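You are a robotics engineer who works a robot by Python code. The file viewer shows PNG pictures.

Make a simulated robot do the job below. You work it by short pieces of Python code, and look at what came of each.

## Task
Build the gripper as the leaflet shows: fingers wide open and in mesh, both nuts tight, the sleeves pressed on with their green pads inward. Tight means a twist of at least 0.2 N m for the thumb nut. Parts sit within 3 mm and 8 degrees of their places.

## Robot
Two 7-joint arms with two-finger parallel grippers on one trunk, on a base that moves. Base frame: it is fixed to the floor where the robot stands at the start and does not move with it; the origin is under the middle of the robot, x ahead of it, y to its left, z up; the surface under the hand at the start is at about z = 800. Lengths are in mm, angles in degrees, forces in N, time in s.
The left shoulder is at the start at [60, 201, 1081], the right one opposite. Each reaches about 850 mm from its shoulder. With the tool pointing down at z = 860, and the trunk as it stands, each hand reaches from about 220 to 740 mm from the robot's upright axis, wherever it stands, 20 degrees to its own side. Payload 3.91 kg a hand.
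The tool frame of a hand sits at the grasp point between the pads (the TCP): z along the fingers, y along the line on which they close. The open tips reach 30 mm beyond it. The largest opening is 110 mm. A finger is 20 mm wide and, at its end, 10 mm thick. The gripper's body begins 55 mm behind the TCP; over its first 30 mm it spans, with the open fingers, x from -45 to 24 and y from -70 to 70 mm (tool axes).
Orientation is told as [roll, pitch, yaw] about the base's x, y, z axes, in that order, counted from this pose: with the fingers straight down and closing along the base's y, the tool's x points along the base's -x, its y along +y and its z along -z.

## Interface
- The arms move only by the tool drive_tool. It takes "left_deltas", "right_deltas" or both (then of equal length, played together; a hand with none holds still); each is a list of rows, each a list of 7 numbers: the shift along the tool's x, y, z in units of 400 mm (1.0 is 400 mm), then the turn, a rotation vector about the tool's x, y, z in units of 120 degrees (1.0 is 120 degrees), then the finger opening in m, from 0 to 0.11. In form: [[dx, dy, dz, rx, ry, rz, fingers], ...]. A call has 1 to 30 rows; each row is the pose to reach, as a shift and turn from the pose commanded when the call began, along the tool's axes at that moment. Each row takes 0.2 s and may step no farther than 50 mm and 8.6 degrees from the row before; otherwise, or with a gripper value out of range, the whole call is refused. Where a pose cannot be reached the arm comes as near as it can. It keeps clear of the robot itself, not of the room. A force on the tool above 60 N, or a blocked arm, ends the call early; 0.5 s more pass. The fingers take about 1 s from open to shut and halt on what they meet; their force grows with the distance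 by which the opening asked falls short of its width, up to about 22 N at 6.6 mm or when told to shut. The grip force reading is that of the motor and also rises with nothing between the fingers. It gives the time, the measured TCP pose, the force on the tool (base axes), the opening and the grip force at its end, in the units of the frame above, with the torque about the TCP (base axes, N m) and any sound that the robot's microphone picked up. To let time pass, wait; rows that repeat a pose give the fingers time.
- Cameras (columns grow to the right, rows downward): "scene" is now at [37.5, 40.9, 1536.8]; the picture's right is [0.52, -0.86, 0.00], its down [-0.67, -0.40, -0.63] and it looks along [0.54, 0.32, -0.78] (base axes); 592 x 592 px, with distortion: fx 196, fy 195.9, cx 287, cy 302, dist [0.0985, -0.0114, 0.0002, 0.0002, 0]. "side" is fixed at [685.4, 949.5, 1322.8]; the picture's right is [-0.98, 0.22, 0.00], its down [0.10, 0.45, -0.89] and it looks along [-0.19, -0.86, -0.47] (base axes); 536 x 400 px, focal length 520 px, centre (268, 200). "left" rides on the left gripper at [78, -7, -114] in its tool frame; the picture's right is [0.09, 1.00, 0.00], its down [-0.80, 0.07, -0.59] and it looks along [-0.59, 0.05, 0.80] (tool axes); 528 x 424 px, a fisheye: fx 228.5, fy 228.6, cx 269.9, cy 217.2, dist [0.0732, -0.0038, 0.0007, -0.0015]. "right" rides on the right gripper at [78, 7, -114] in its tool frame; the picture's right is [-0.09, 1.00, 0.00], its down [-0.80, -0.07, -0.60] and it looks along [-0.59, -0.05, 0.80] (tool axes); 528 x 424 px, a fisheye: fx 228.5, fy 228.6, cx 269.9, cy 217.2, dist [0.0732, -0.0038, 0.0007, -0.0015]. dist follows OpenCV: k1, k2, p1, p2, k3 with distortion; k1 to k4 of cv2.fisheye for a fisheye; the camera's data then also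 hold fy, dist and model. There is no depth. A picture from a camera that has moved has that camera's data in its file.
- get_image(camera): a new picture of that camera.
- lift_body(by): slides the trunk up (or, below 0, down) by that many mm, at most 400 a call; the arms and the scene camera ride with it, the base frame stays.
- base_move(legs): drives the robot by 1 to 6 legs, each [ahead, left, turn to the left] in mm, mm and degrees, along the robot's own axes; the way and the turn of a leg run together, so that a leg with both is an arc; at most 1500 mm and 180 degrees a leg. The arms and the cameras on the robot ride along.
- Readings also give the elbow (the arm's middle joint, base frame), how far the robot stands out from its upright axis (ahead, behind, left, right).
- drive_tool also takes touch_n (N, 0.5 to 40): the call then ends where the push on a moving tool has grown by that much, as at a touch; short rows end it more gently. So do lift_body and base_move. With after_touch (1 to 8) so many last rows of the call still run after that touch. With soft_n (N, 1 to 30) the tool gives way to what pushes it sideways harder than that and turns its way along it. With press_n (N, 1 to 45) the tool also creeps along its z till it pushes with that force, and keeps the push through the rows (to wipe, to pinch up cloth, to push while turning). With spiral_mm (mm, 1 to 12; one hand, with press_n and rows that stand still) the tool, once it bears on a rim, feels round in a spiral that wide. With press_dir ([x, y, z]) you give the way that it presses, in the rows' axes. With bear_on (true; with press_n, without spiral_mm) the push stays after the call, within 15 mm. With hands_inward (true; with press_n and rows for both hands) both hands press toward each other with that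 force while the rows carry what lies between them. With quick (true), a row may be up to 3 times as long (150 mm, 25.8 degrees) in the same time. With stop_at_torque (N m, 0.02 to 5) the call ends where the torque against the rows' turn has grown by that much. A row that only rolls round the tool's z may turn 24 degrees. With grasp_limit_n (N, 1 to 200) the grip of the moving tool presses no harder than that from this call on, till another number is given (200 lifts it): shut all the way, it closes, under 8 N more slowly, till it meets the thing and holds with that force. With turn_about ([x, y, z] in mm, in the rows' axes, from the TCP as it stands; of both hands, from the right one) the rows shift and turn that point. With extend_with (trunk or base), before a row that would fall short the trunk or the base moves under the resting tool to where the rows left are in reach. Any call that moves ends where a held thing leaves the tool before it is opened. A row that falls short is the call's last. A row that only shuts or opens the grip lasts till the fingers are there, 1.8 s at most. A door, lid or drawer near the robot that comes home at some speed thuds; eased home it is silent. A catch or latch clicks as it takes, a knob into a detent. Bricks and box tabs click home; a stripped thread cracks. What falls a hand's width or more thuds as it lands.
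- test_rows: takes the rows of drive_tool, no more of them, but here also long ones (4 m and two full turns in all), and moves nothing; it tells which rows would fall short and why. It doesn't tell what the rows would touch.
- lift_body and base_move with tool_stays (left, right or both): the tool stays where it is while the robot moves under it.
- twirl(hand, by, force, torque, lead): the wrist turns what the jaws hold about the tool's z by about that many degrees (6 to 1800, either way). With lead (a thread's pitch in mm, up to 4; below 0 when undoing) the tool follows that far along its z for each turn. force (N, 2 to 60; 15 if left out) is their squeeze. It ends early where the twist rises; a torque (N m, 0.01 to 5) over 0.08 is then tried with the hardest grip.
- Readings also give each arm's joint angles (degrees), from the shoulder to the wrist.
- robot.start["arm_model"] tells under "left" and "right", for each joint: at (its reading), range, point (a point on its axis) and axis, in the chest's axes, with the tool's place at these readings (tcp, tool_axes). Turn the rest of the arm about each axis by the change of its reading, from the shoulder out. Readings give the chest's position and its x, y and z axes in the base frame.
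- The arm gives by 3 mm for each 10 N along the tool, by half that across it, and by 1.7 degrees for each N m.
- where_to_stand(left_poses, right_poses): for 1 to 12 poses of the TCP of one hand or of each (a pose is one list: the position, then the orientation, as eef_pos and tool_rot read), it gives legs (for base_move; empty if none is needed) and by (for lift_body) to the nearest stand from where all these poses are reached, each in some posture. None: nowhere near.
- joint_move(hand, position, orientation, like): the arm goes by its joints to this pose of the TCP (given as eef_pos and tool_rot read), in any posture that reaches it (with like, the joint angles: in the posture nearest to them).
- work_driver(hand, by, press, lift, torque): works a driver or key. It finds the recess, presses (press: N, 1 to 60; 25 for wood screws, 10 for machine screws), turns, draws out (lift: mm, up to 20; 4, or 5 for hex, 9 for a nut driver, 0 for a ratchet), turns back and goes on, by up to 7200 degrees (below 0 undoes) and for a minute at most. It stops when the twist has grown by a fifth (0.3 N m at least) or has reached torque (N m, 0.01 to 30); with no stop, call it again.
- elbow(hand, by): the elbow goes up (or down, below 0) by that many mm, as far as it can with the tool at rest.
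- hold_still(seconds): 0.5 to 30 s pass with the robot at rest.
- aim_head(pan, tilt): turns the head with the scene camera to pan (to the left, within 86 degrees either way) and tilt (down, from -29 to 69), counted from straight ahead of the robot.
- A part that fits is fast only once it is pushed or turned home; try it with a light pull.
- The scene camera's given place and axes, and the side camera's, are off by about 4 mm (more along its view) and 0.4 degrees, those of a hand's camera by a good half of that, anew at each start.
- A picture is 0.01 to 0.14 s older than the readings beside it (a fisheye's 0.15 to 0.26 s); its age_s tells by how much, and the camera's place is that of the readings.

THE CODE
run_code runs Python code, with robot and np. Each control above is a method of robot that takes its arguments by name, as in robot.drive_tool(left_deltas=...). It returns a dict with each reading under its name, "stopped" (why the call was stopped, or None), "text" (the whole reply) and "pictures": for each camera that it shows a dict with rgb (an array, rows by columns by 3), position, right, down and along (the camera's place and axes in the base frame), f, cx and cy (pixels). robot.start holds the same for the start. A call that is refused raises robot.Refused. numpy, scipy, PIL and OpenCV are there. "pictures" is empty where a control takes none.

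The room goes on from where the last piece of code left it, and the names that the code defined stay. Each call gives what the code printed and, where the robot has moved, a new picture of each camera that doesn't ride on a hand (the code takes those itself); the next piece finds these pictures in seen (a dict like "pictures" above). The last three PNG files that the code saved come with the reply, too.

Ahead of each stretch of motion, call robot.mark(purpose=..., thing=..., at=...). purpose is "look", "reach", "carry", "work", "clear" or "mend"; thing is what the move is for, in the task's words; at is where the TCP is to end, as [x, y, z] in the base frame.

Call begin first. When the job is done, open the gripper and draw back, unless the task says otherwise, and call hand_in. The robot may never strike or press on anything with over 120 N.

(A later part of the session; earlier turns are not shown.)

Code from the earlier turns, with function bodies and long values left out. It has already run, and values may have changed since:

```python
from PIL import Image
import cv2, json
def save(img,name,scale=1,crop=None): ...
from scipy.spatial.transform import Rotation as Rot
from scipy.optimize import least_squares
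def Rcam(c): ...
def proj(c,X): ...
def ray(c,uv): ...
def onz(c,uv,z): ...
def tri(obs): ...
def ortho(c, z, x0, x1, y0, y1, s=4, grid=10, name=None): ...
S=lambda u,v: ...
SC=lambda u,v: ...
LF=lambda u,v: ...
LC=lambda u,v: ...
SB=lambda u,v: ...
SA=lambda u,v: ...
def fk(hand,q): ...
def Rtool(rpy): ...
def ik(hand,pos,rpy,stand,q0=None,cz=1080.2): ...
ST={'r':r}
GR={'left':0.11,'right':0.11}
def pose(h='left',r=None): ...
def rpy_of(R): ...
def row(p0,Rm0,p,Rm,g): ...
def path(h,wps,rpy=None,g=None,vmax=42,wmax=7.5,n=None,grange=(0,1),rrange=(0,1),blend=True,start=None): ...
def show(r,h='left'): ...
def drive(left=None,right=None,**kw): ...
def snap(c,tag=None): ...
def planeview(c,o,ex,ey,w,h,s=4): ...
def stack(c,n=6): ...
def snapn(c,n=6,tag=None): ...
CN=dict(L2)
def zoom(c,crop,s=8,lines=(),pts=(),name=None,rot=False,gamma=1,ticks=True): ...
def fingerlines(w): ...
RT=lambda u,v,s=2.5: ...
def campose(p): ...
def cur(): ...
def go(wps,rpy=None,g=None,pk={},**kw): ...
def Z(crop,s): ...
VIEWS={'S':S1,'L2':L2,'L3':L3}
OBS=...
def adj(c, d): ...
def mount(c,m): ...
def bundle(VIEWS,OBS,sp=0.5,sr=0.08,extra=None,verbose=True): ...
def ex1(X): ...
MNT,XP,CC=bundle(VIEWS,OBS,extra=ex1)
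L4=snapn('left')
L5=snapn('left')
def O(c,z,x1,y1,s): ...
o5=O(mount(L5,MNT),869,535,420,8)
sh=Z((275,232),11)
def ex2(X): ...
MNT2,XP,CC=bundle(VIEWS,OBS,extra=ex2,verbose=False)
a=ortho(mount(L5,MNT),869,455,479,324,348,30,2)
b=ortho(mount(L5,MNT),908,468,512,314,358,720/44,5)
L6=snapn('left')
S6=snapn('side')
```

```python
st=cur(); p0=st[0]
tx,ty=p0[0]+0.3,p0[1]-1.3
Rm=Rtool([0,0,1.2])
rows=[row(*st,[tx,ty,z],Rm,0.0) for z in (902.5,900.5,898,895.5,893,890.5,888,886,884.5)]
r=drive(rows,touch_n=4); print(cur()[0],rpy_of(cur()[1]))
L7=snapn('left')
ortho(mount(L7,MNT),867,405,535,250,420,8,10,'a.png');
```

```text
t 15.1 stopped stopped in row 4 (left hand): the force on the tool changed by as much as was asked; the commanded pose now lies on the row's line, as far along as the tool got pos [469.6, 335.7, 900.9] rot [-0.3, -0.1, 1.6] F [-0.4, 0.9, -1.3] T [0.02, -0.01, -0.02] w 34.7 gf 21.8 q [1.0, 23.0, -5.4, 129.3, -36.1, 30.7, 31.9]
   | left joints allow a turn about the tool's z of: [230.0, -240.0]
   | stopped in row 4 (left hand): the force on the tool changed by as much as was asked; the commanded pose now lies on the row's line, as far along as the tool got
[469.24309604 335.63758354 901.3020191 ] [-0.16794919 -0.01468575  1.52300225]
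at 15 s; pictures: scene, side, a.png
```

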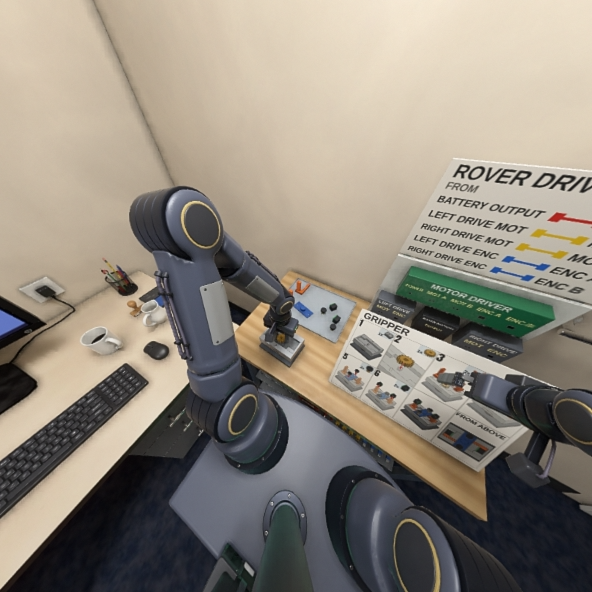

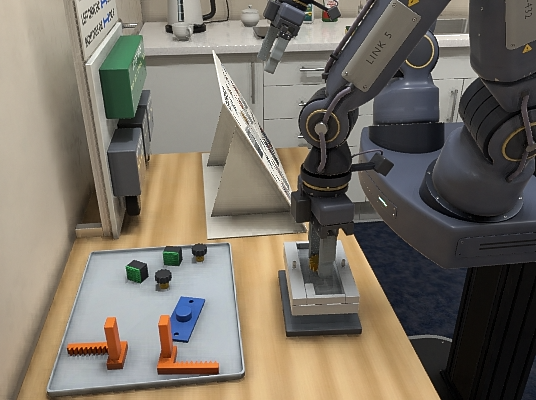

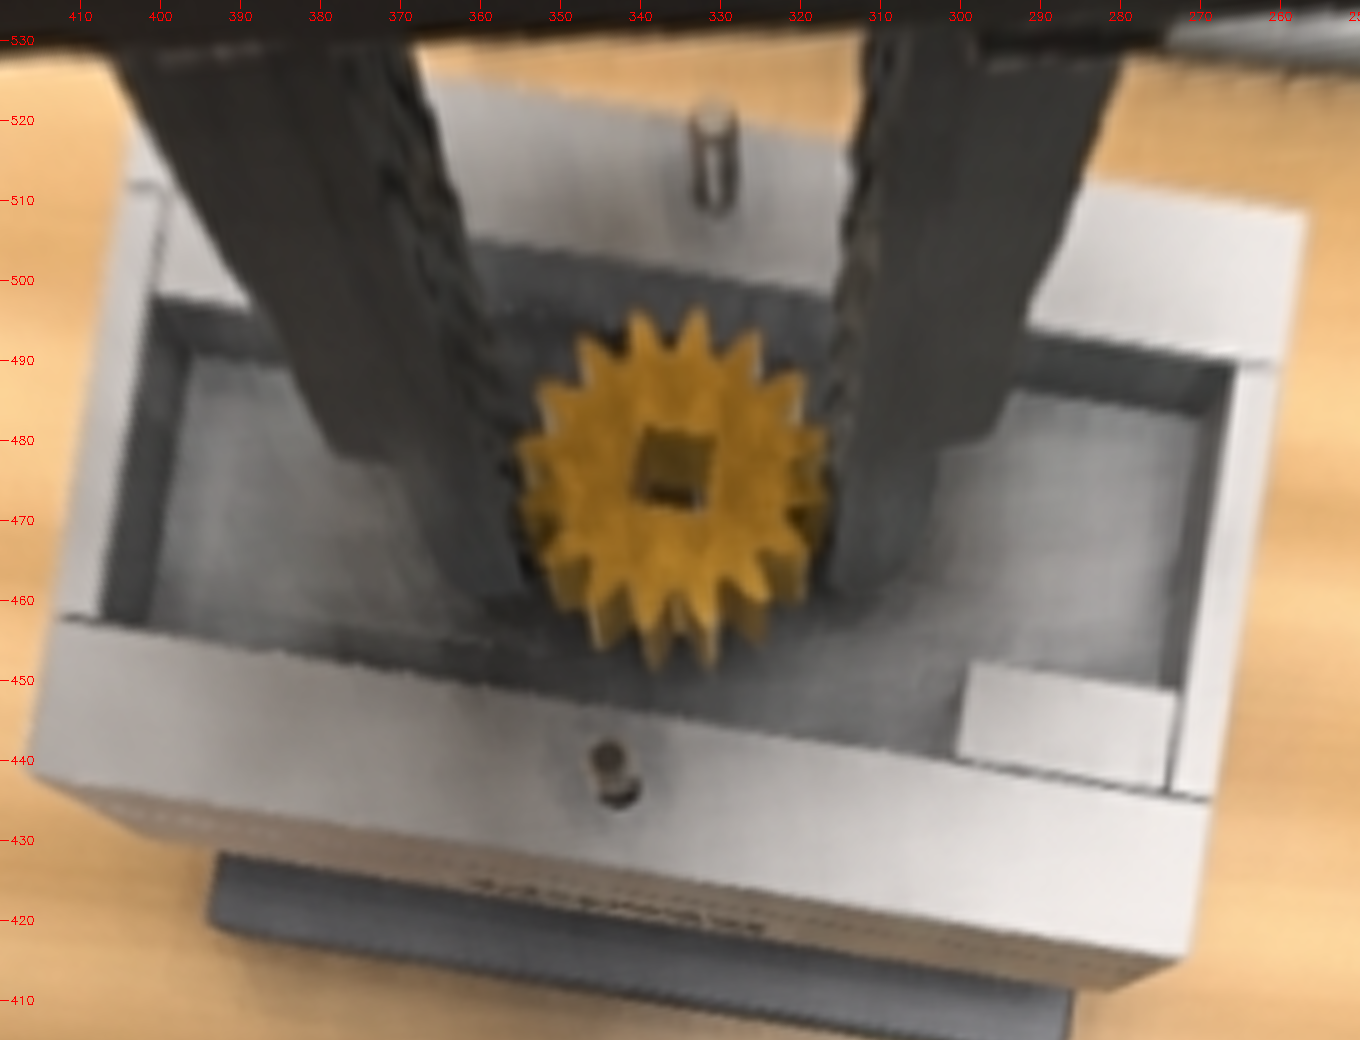

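```python
for i in range(3):
    rr_=robot.get_image(camera='left'); q=rr_['pictures']['left']; print(q['position'],q['age_s'],rr_['text'],{k:rr_[k] for k in rr_ if k not in('pictures','text')})
L7b=snapn('left'); S7=snapn('side')
ortho(mount(L7b,MNT),867,405,535,250,420,8,10,'a.png');
zoom(S7,(275,222,370,322),10,name='b.png');
```

```text
[ 391.4  327.6 1015.3] 0.241 taken {'stopped': None, 'taken': ''}
[ 391.4  327.6 1015.3] 0.241 taken {'stopped': None, 'taken': ''}
[ 391.4  327.6 1015.3] 0.241 taken {'stopped': None, 'taken': ''}
at 15 s; pictures: a.png, b.png
```

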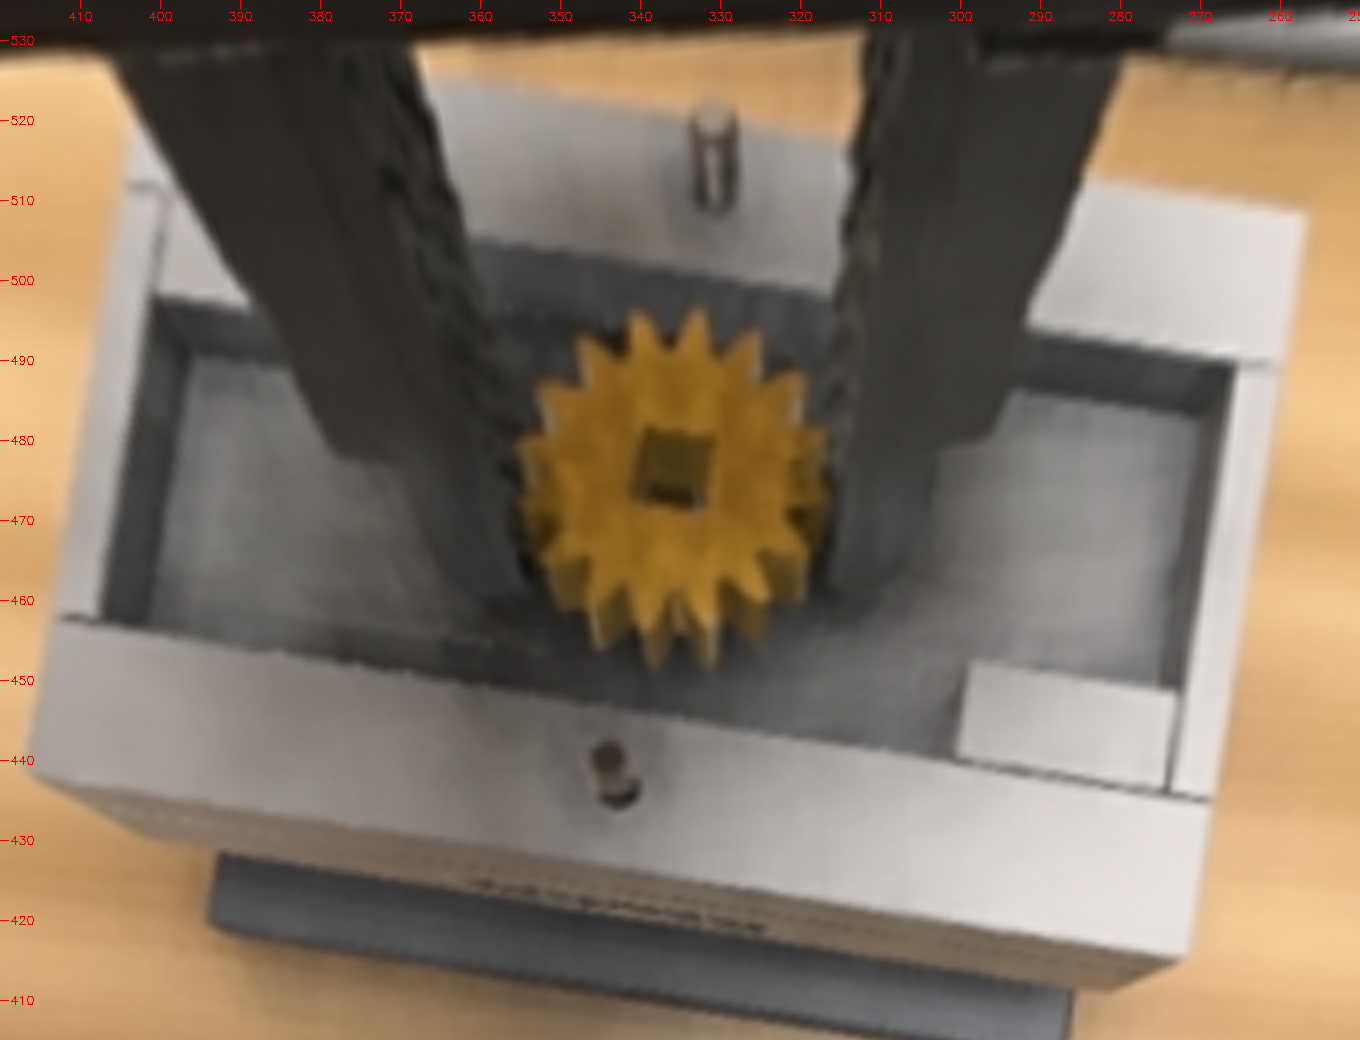

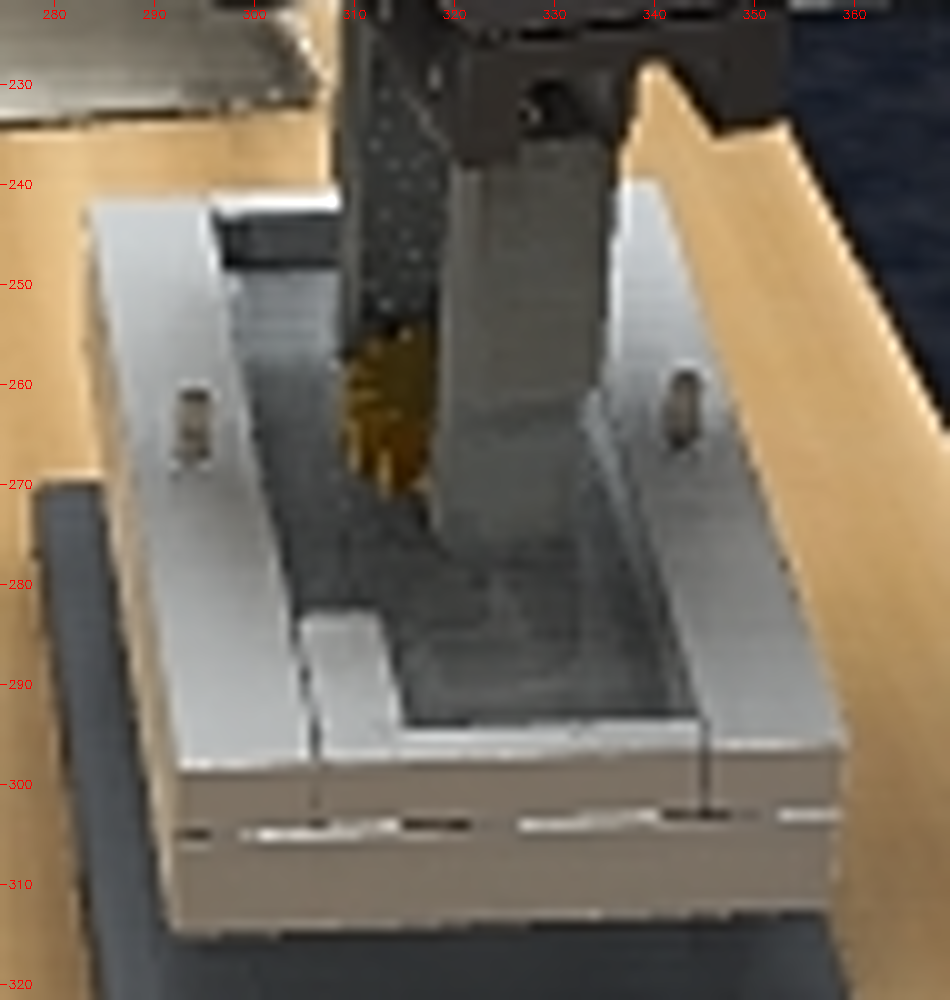

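```python
def settle(t=0.5):
    r=robot.hold_still(seconds=t); ST['r']=r; show(r); c=cur(); print('   cam-tcp',np.round(c[0],2),np.round(rpy_of(c[1]),2)); return r
settle()
L8=snapn('left')
ortho(mount(L8,MNT),867,405,535,250,420,8,10,'a.png');
o6=O(mount(L6,MNT),867,535,420,8); o7=O(mount(L7,MNT),867,535,420,8)
P6={'H+-':o6(1301,258),'H-+':o6(49,803),'H--':o6(1184,988),'I+-':o6(1228,404),'I-+':o6(117,657),'B1':o6(969,696),'B2':o6(955,790),'B3':o6(1175,726),'B4':o6(167,339)}
P7={'H+-':o7(1310,212),'H-+':o7(27,773),'H--':o7(1189,958),'I+-':o7(1235,364),'I-+':o7(101,622),'B1':o7(971,660),'B2':o7(956,757),'B3':o7(1180,691),'B4':o7(151,296)}
def pnp(c,pts,X,sr=3):
    ks=list(pts); U=np.array([pts[k] for k in ks]); W=np.array([X[k] for k in ks])
    s=least_squares(lambda d:np.r_[((proj(adj(c,d),W)-U)/0.3).ravel(),d[:3]/10,d[3:]/sr],np.zeros(6))
    o=adj(c,s.x); print('pnp',np.round(s.x,2),'rms',np.round(np.sqrt(((proj(o,W)-U)**2).mean()),2)); return o
X6={k:onz(mount(L6,MNT),uv,867) for k,uv in P6.items()}
o=pnp(mount(L7,MNT),P7,X6)
def truepose(c):
    # tool pose from a camera that already has the corrected mount
    ct=adj(CN,MNT); Rt=Rcam(c).T@Rcam(ct); return np.array(c['position'])-Rt@ct['position'],Rt
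t=truepose(o); print(t[0],rpy_of(t[1]))
o=pnp(mount(L5,MNT),{k:OBS[k]['L5'] for k in P6},X6); t=truepose(o); print(t[0],rpy_of(t[1]))
```

```text
t 15.6 stopped None pos [469.6, 335.2, 901.1] rot [-0.2, 0.0, 1.6] F [0.5, -0.2, -0.1] T [0.0, 0.0, -0.01] w 34.7 gf 22.0 q [0.9, 23.0, -5.4, 129.3, -36.2, 30.7, 32.1]
   cam-tcp [470.01 333.76 900.97] [-0.28 -0.14  1.48]
pnp [-2.84 -0.14 -3.09 -0.09  0.08 -0.09] rms 0.19
[466.2510641  335.18980541 898.09192507] [-0.25708131  0.06936729  1.43170527]
pnp [ 0.87 -1.06 -2.38  0.25 -0.17 -0.05] rms 0.2
[490.71225484 335.3244983  928.40762248] [-0.00349878 -0.43388858  0.13787603]
at 16 s; pictures: scene, side, a.png
```

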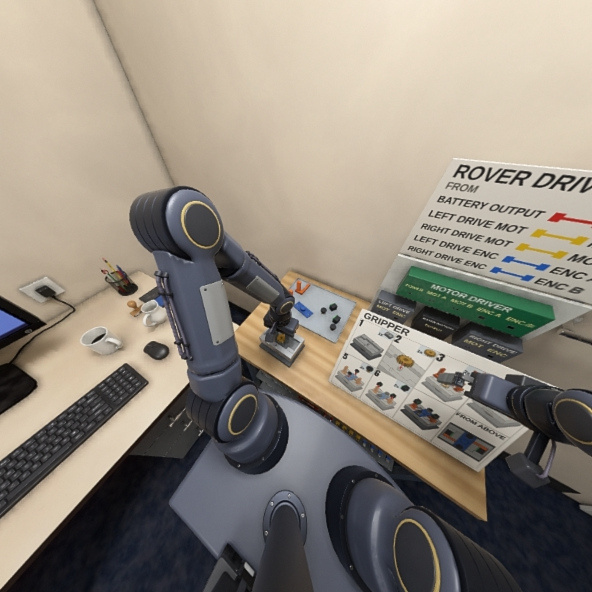

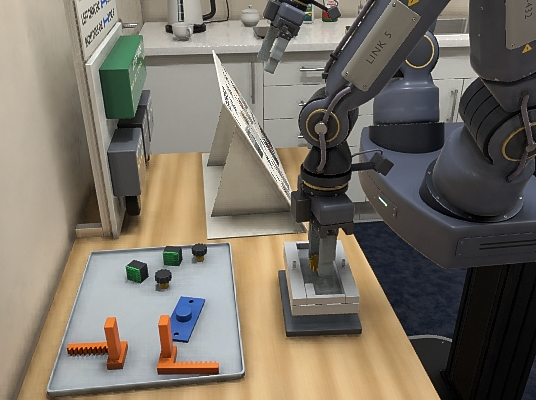

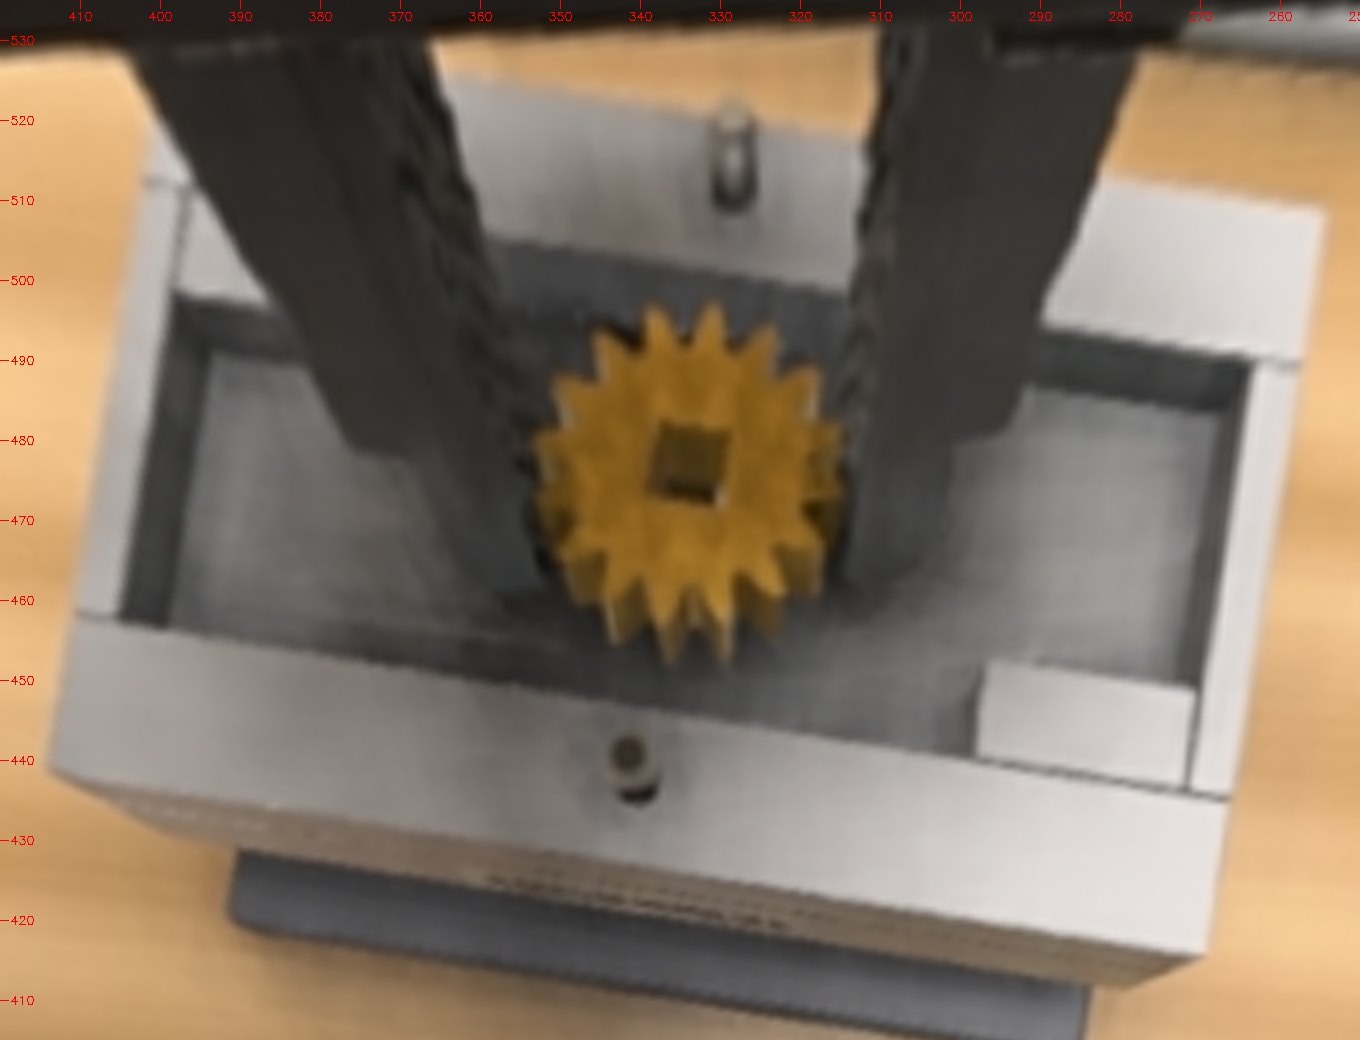

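```python
def cur():
    p=robot.get_image(camera='left')['pictures']['left']; a,Ra=campose(p); b,Rb=pose('left')
    return (a+b)/2, Ra@Rot.from_rotvec(Rot.from_matrix(Ra.T@Rb).as_rotvec()/2).as_matrix()
def rel(steps,g=None,dyaw=0,**kw):
    # steps: base-frame shifts from the commanded pose; the hand keeps its orientation
    p0,Rm=cur(); g=GR['left'] if g is None else g
    rows=[row(p0,Rm,p0+np.array(s[:3],float),Rot.from_euler('z',s[3] if len(s)>3 else dyaw,degrees=True).as_matrix()@Rm,g) for s in steps]
    return drive(rows,**kw)
r=rel([[2.0,0.9,0.7],[2.0,0.9,0.3]]+[[2.0,0.9,-z] for z in (1.5,3.5,5.5,7.5,9.5,11.5,13)],touch_n=5)
settle()
L9=snapn('left')
ortho(mount(L9,MNT),870,405,535,250,420,8,10,'a.png');
```

```text
t 17.3 stopped stopped in row 6 (left hand): the force on the tool changed by as much as was asked; the commanded pose now lies on the row's line, as far along as the tool got pos [471.7, 335.6, 898.6] rot [-0.4, 0.0, 1.6] F [0.8, -0.8, -0.6] T [0.0, -0.06, 0.0] w 34.7 gf 22.2 q [1.0, 23.4, -5.5, 129.0, -36.2, 30.5, 31.9]
   | left joints allow a turn about the tool's z of: [230.0, -240.0]
   | stopped in row 6 (left hand): the force on the tool changed by as much as was asked; the commanded pose now lies on the row's line, as far along as the tool got
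t 17.8 stopped None pos [471.6, 335.7, 898.7] rot [-0.3, -0.1, 1.6] F [0.6, 0.2, -0.5] T [-0.01, 0.01, -0.01] w 34.7 gf 22.0 q [1.0, 23.4, -5.5, 129.0, -36.2, 30.5, 31.9]
   cam-tcp [471.25 335.76 898.48] [-0.27 -0.12  1.54]
at 18 s; pictures: scene, side, a.png
```

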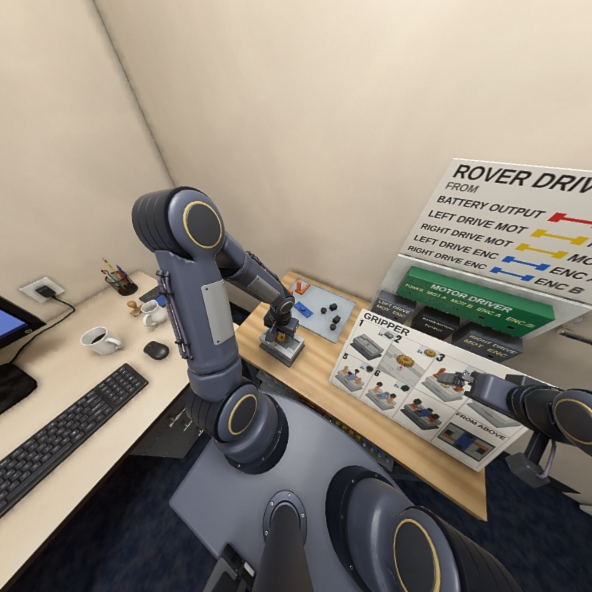

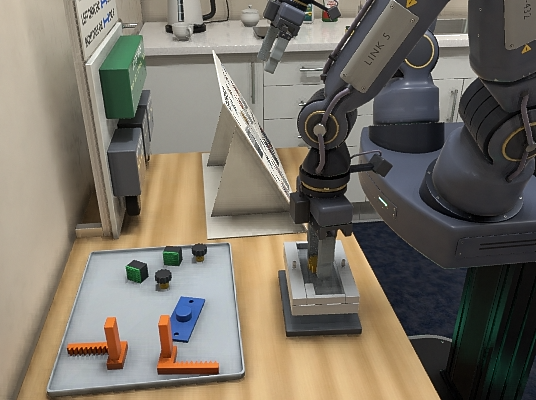

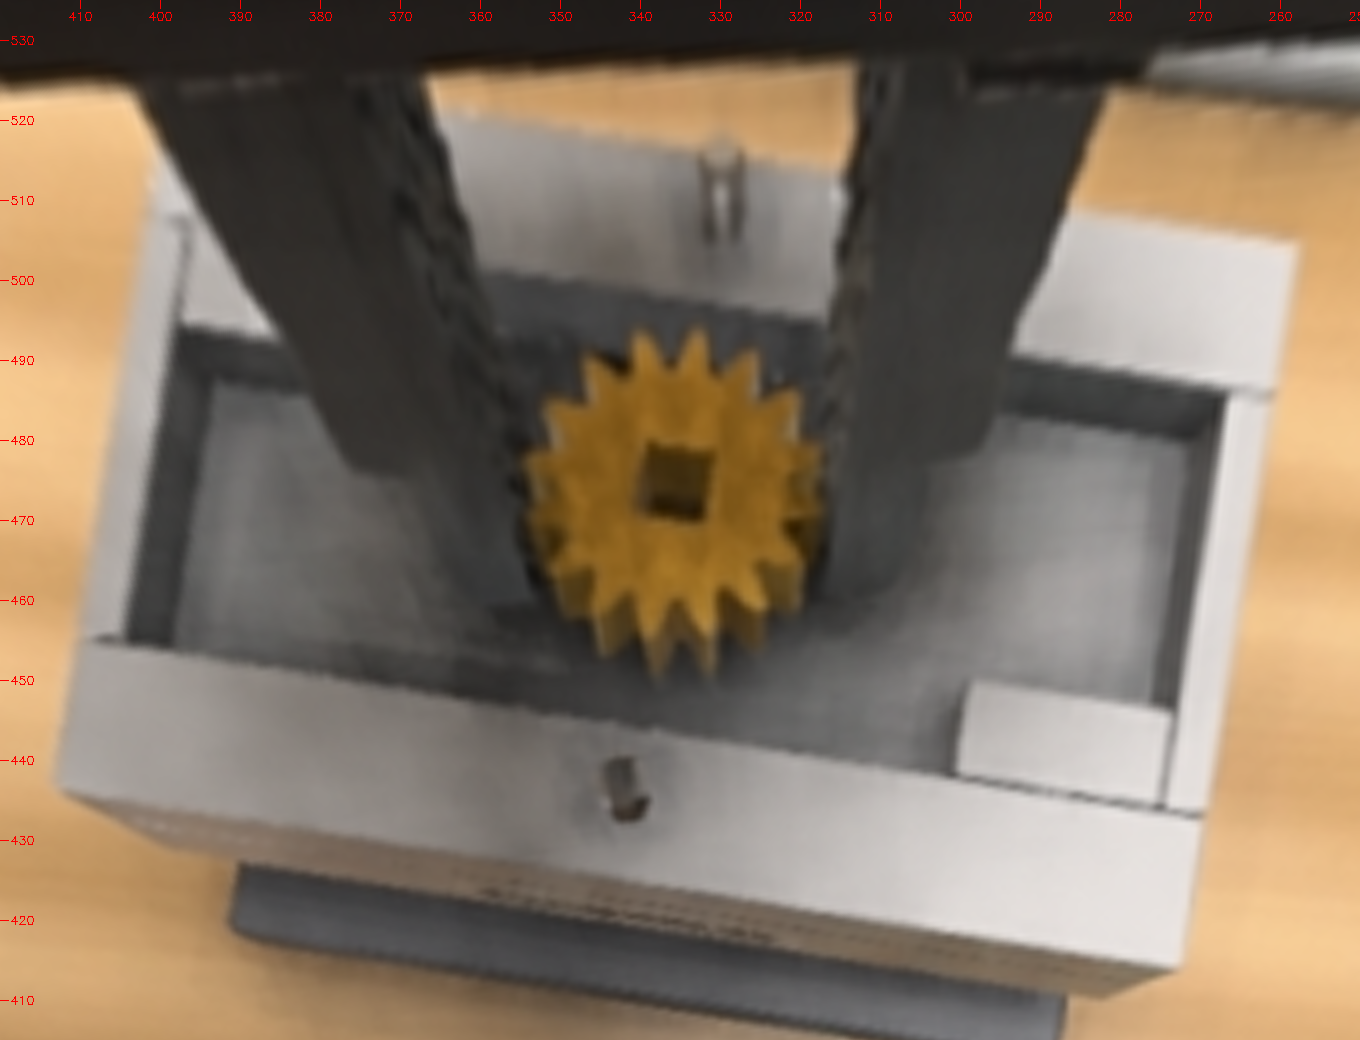

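```python
robot.mark(purpose='work',thing='pinion',at=[471.4,335.8,891])
r=drive([[0,0,0,0,0,0,0.0]]*3,press_n=14,spiral_mm=2)
settle()
L10=snapn('left')
ortho(mount(L10,MNT),870,405,535,250,420,8,10,'a.png');
S10=snapn('side'); zoom(S10,(275,222,370,322),10,name='b.png');
```

```text
t 20.4 stopped stopped in row 3 (left hand): it sank and bears again, or is held from two sides; the commanded pose is now the measured one pos [473.8, 335.2, 889.1] rot [0.3, 0.0, 1.5] F [-1.4, 0.3, -1.5] T [0.02, 0.05, -0.01] w 34.7 gf 22.3 q [0.2, 25.8, -6.9, 128.7, -37.8, 28.7, 33.5]
   | left joints allow a turn about the tool's z of: [230.0, -240.0]
   | the left tool went since the first touch: [1.2, 0.0, -10.3]
   | stopped in row 3 (left hand): it sank and bears again, or is held from two sides; the commanded pose is now the measured one
t 20.9 stopped None pos [473.8, 335.2, 889.1] rot [0.2, 0.0, 1.5] F [-1.4, 0.7, -2.1] T [-0.01, 0.0, 0.02] w 34.7 gf 21.7 q [0.3, 25.8, -6.9, 128.6, -37.8, 28.6, 33.5]
   cam-tcp [473.72 335.14 888.67] [ 0.18 -0.01  1.5 ]
at 21 s; pictures: scene, side, a.png, b.png
```

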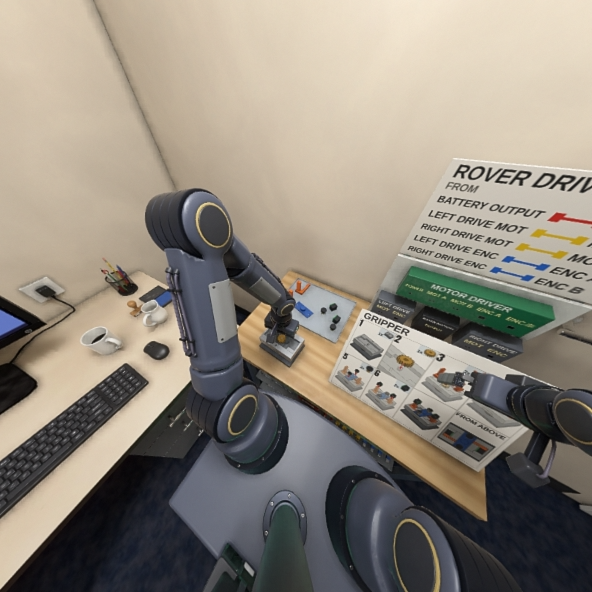

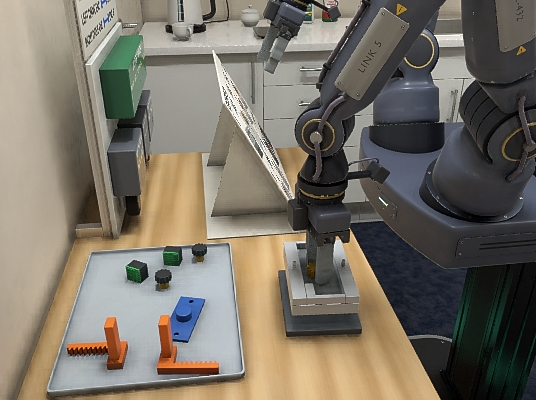

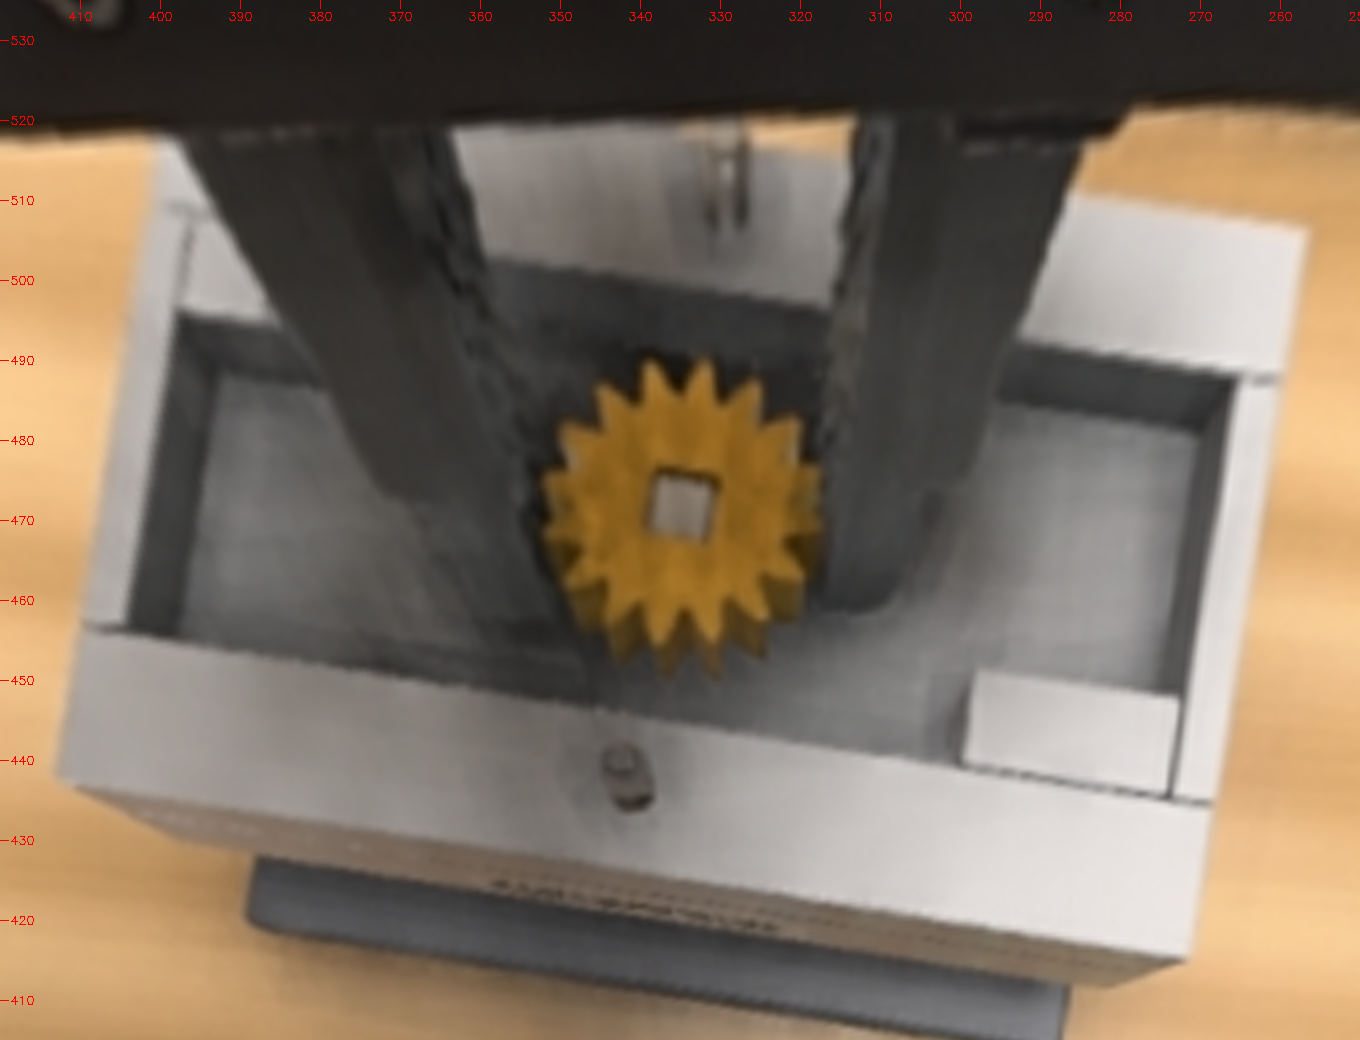

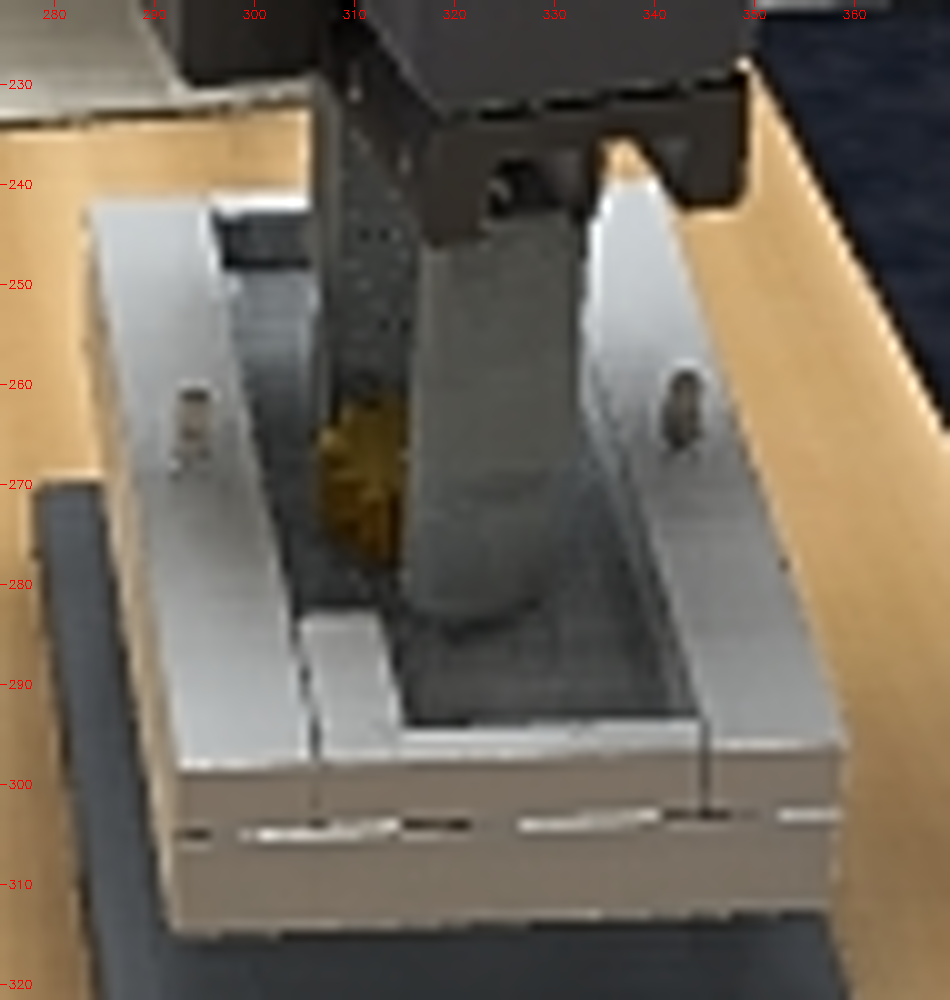

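```python
def Rz(a): return Rot.from_euler('z',a,degrees=True).as_matrix()
def orthoF(c,o,yaw,x0,x1,y0,y1,s=8,grid=10,name=None,lines=(),gamma=1):
    # top view in a frame at o (z = plane) turned by yaw; up = +X, left = +Y
    xs=x1-(np.arange(int(round((x1-x0)*s)))+.5)/s; ys=y1-(np.arange(int(round((y1-y0)*s)))+.5)/s
    G=np.stack(np.broadcast_arrays(xs[:,None],ys[None,:],np.zeros((1,1))),-1)@Rz(yaw).T+np.array(o)
    uv=proj(c,G).astype(np.float32); a=np.ascontiguousarray(c['rgb'])
    if gamma!=1: a=(255*(a/255.)**gamma).astype(np.uint8)
    im=cv2.remap(a,uv[...,0],uv[...,1],cv2.INTER_CUBIC)
    if grid:
        for x in np.arange(np.ceil(x0/grid)*grid,x1,grid):
            r=int((x1-x)*s); cv2.line(im,(0,r),(8,r),(255,0,0),1); cv2.putText(im,str(int(x)),(10,r+4),0,0.4,(255,0,0),1)
        for y in np.arange(np.ceil(y0/grid)*grid,y1,grid):
            q=int((y1-y)*s); cv2.line(im,(q,0),(q,8),(255,0,0),1); cv2.putText(im,str(int(y)),(q-12,20),0,0.4,(255,0,0),1)
    for ln in lines:
        ln=np.asarray(ln,float); q=np.stack([(y1-ln[:,1])*s-.5,(x1-ln[:,0])*s-.5],-1)
        cv2.polylines(im,[np.round(q*16).astype(np.int32)],False,(255,0,255),1,cv2.LINE_AA,4)
    if name: Image.fromarray(im).save(name)
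    return im
orthoF(mount(L10,MNT),[473.7,335.0,866.8],-9.2,-55,55,-80,80,9,10,'a.png')
orthoF(mount(L4,MNT),[759,375,812.6],-8.5,-10,90,-10,60,12,10,'b.png')
orthoF(CC['L3'],[759,375,811],-8.5,-10,90,-10,60,12,10,'c.png');
```

```text
at 21 s; pictures: a.png, b.png, c.png
```

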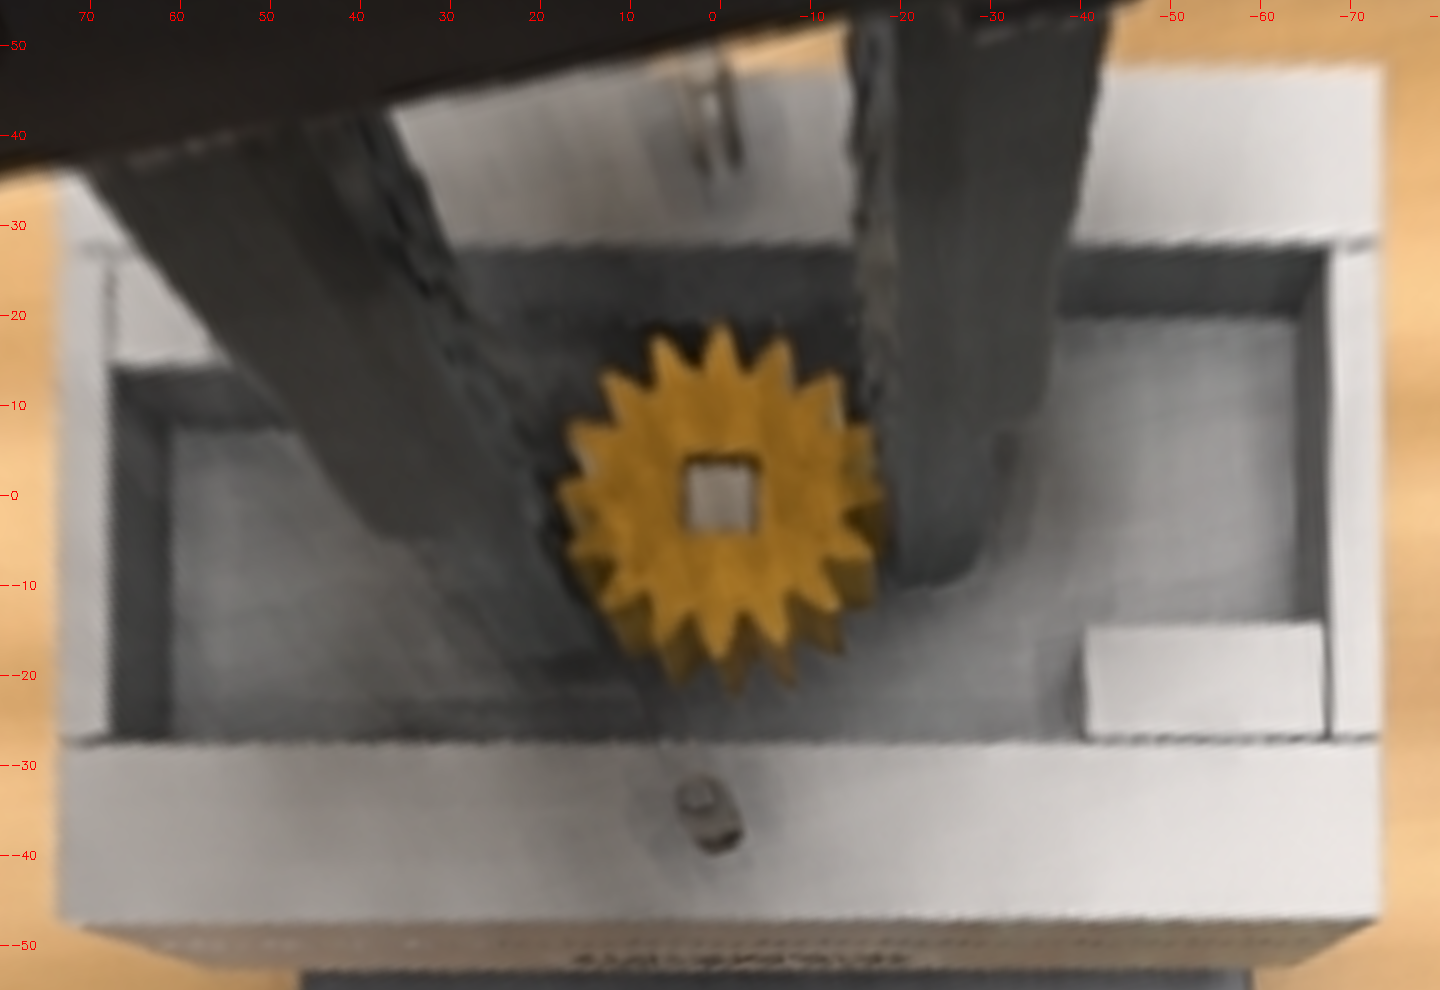

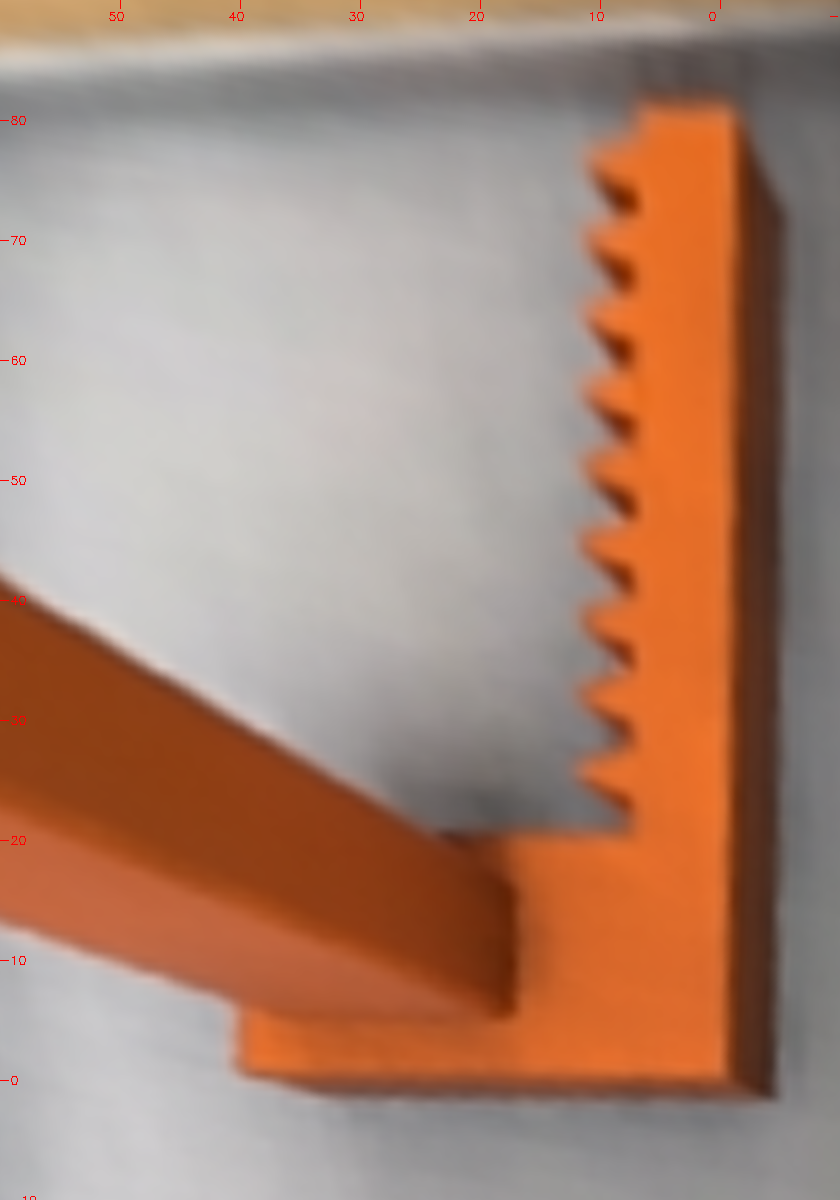

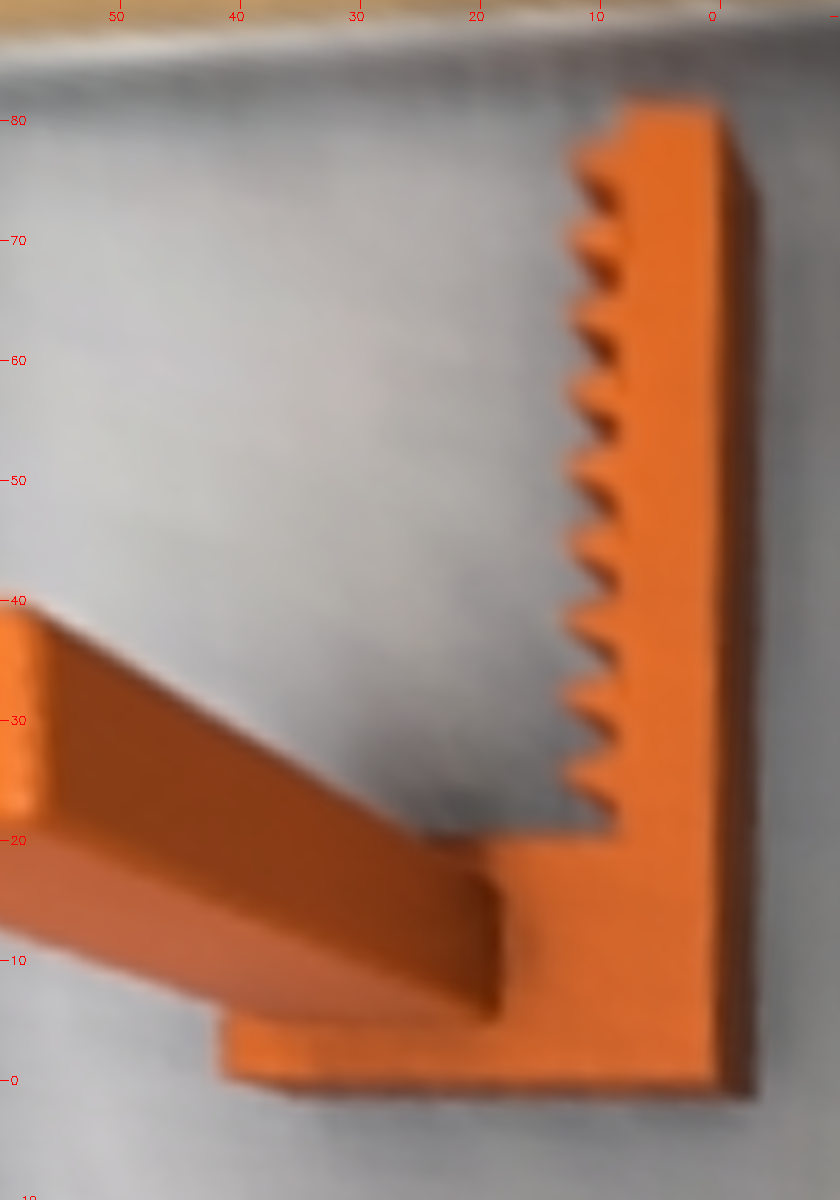

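```python
def grip(w,**kw): return drive([[0,0,0,0,0,0,w]],**kw)
def go(wps,rpy=None,g=None,pk={},hold=0,**kw):
    st=cur()
    rows=path('left',wps,rpy,g,start=st,**pk)
    rows+= [rows[-1]]*hold
    r=drive(rows,**kw); e=cur()
    print('   tcp',np.round(e[0],2),np.round(rpy_of(e[1]),2),'target',np.round(wps[-1],2),rpy,'rows',len(rows))
    return r
robot.mark(purpose='clear',thing='pinion',at=[473.7,335.2,889])
grip(0.043)
robot.mark(purpose='reach',thing='first rack finger',at=[704.5,410.6,858])
go([[475,335.5,960],[670,400,950],[704.5,410.6,917]],[0,0,78],g=0.04,pk=dict(rrange=(0.14,0.95)))
settle()
L11=snapn('left'); S11=snapn('side')
save(np.rot90(L11['rgb'],2),'a.png',2.5)
orthoF(mount(L11,MNT),[719.6,434.5,812.6],168.06,-10,90,-10,60,12,10,'b.png');
zoom(S11,(275,222,370,322),8,name='c.png');
```

```text
t 21.9 stopped None pos [474.1, 334.7, 889.0] rot [0.0, 0.0, 1.6] F [0.7, -1.1, 0.6] T [-0.05, 0.0, -0.02] w 43.0 gf 0.5 q [0.4, 25.9, -6.8, 128.6, -37.7, 28.5, 33.4]
   | left joints allow a turn about the tool's z of: [230.0, -240.0]
t 25.5 stopped None pos [702.8, 410.7, 917.5] rot [-0.1, -0.2, 77.8] F [0.4, 0.4, -0.8] T [-0.01, 0.01, 0.03] w 40.6 gf 0.2 q [3.0, 46.5, -15.6, 73.9, -10.1, 56.1, 74.3]
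   | left joints allow a turn about the tool's z of: [270.0, -130.0]
   tcp [702.81 411.12 917.64] [-2.000e-02 -2.400e-01  7.783e+01] target [704.5 410.6 917. ] [0, 0, 78] rows 16
t 26.0 stopped None pos [702.7, 410.7, 917.6] rot [-0.1, -0.2, 77.8] F [0.2, 0.2, 0.4] T [0.0, 0.0, 0.01] w 40.6 gf 0.0 q [3.0, 46.4, -15.6, 74.0, -10.2, 56.0, 74.3]
   cam-tcp [702.54 410.84 917.34] [-0.1  -0.24 77.79]
at 26 s; pictures: scene, side, a.png, b.png, c.png
```

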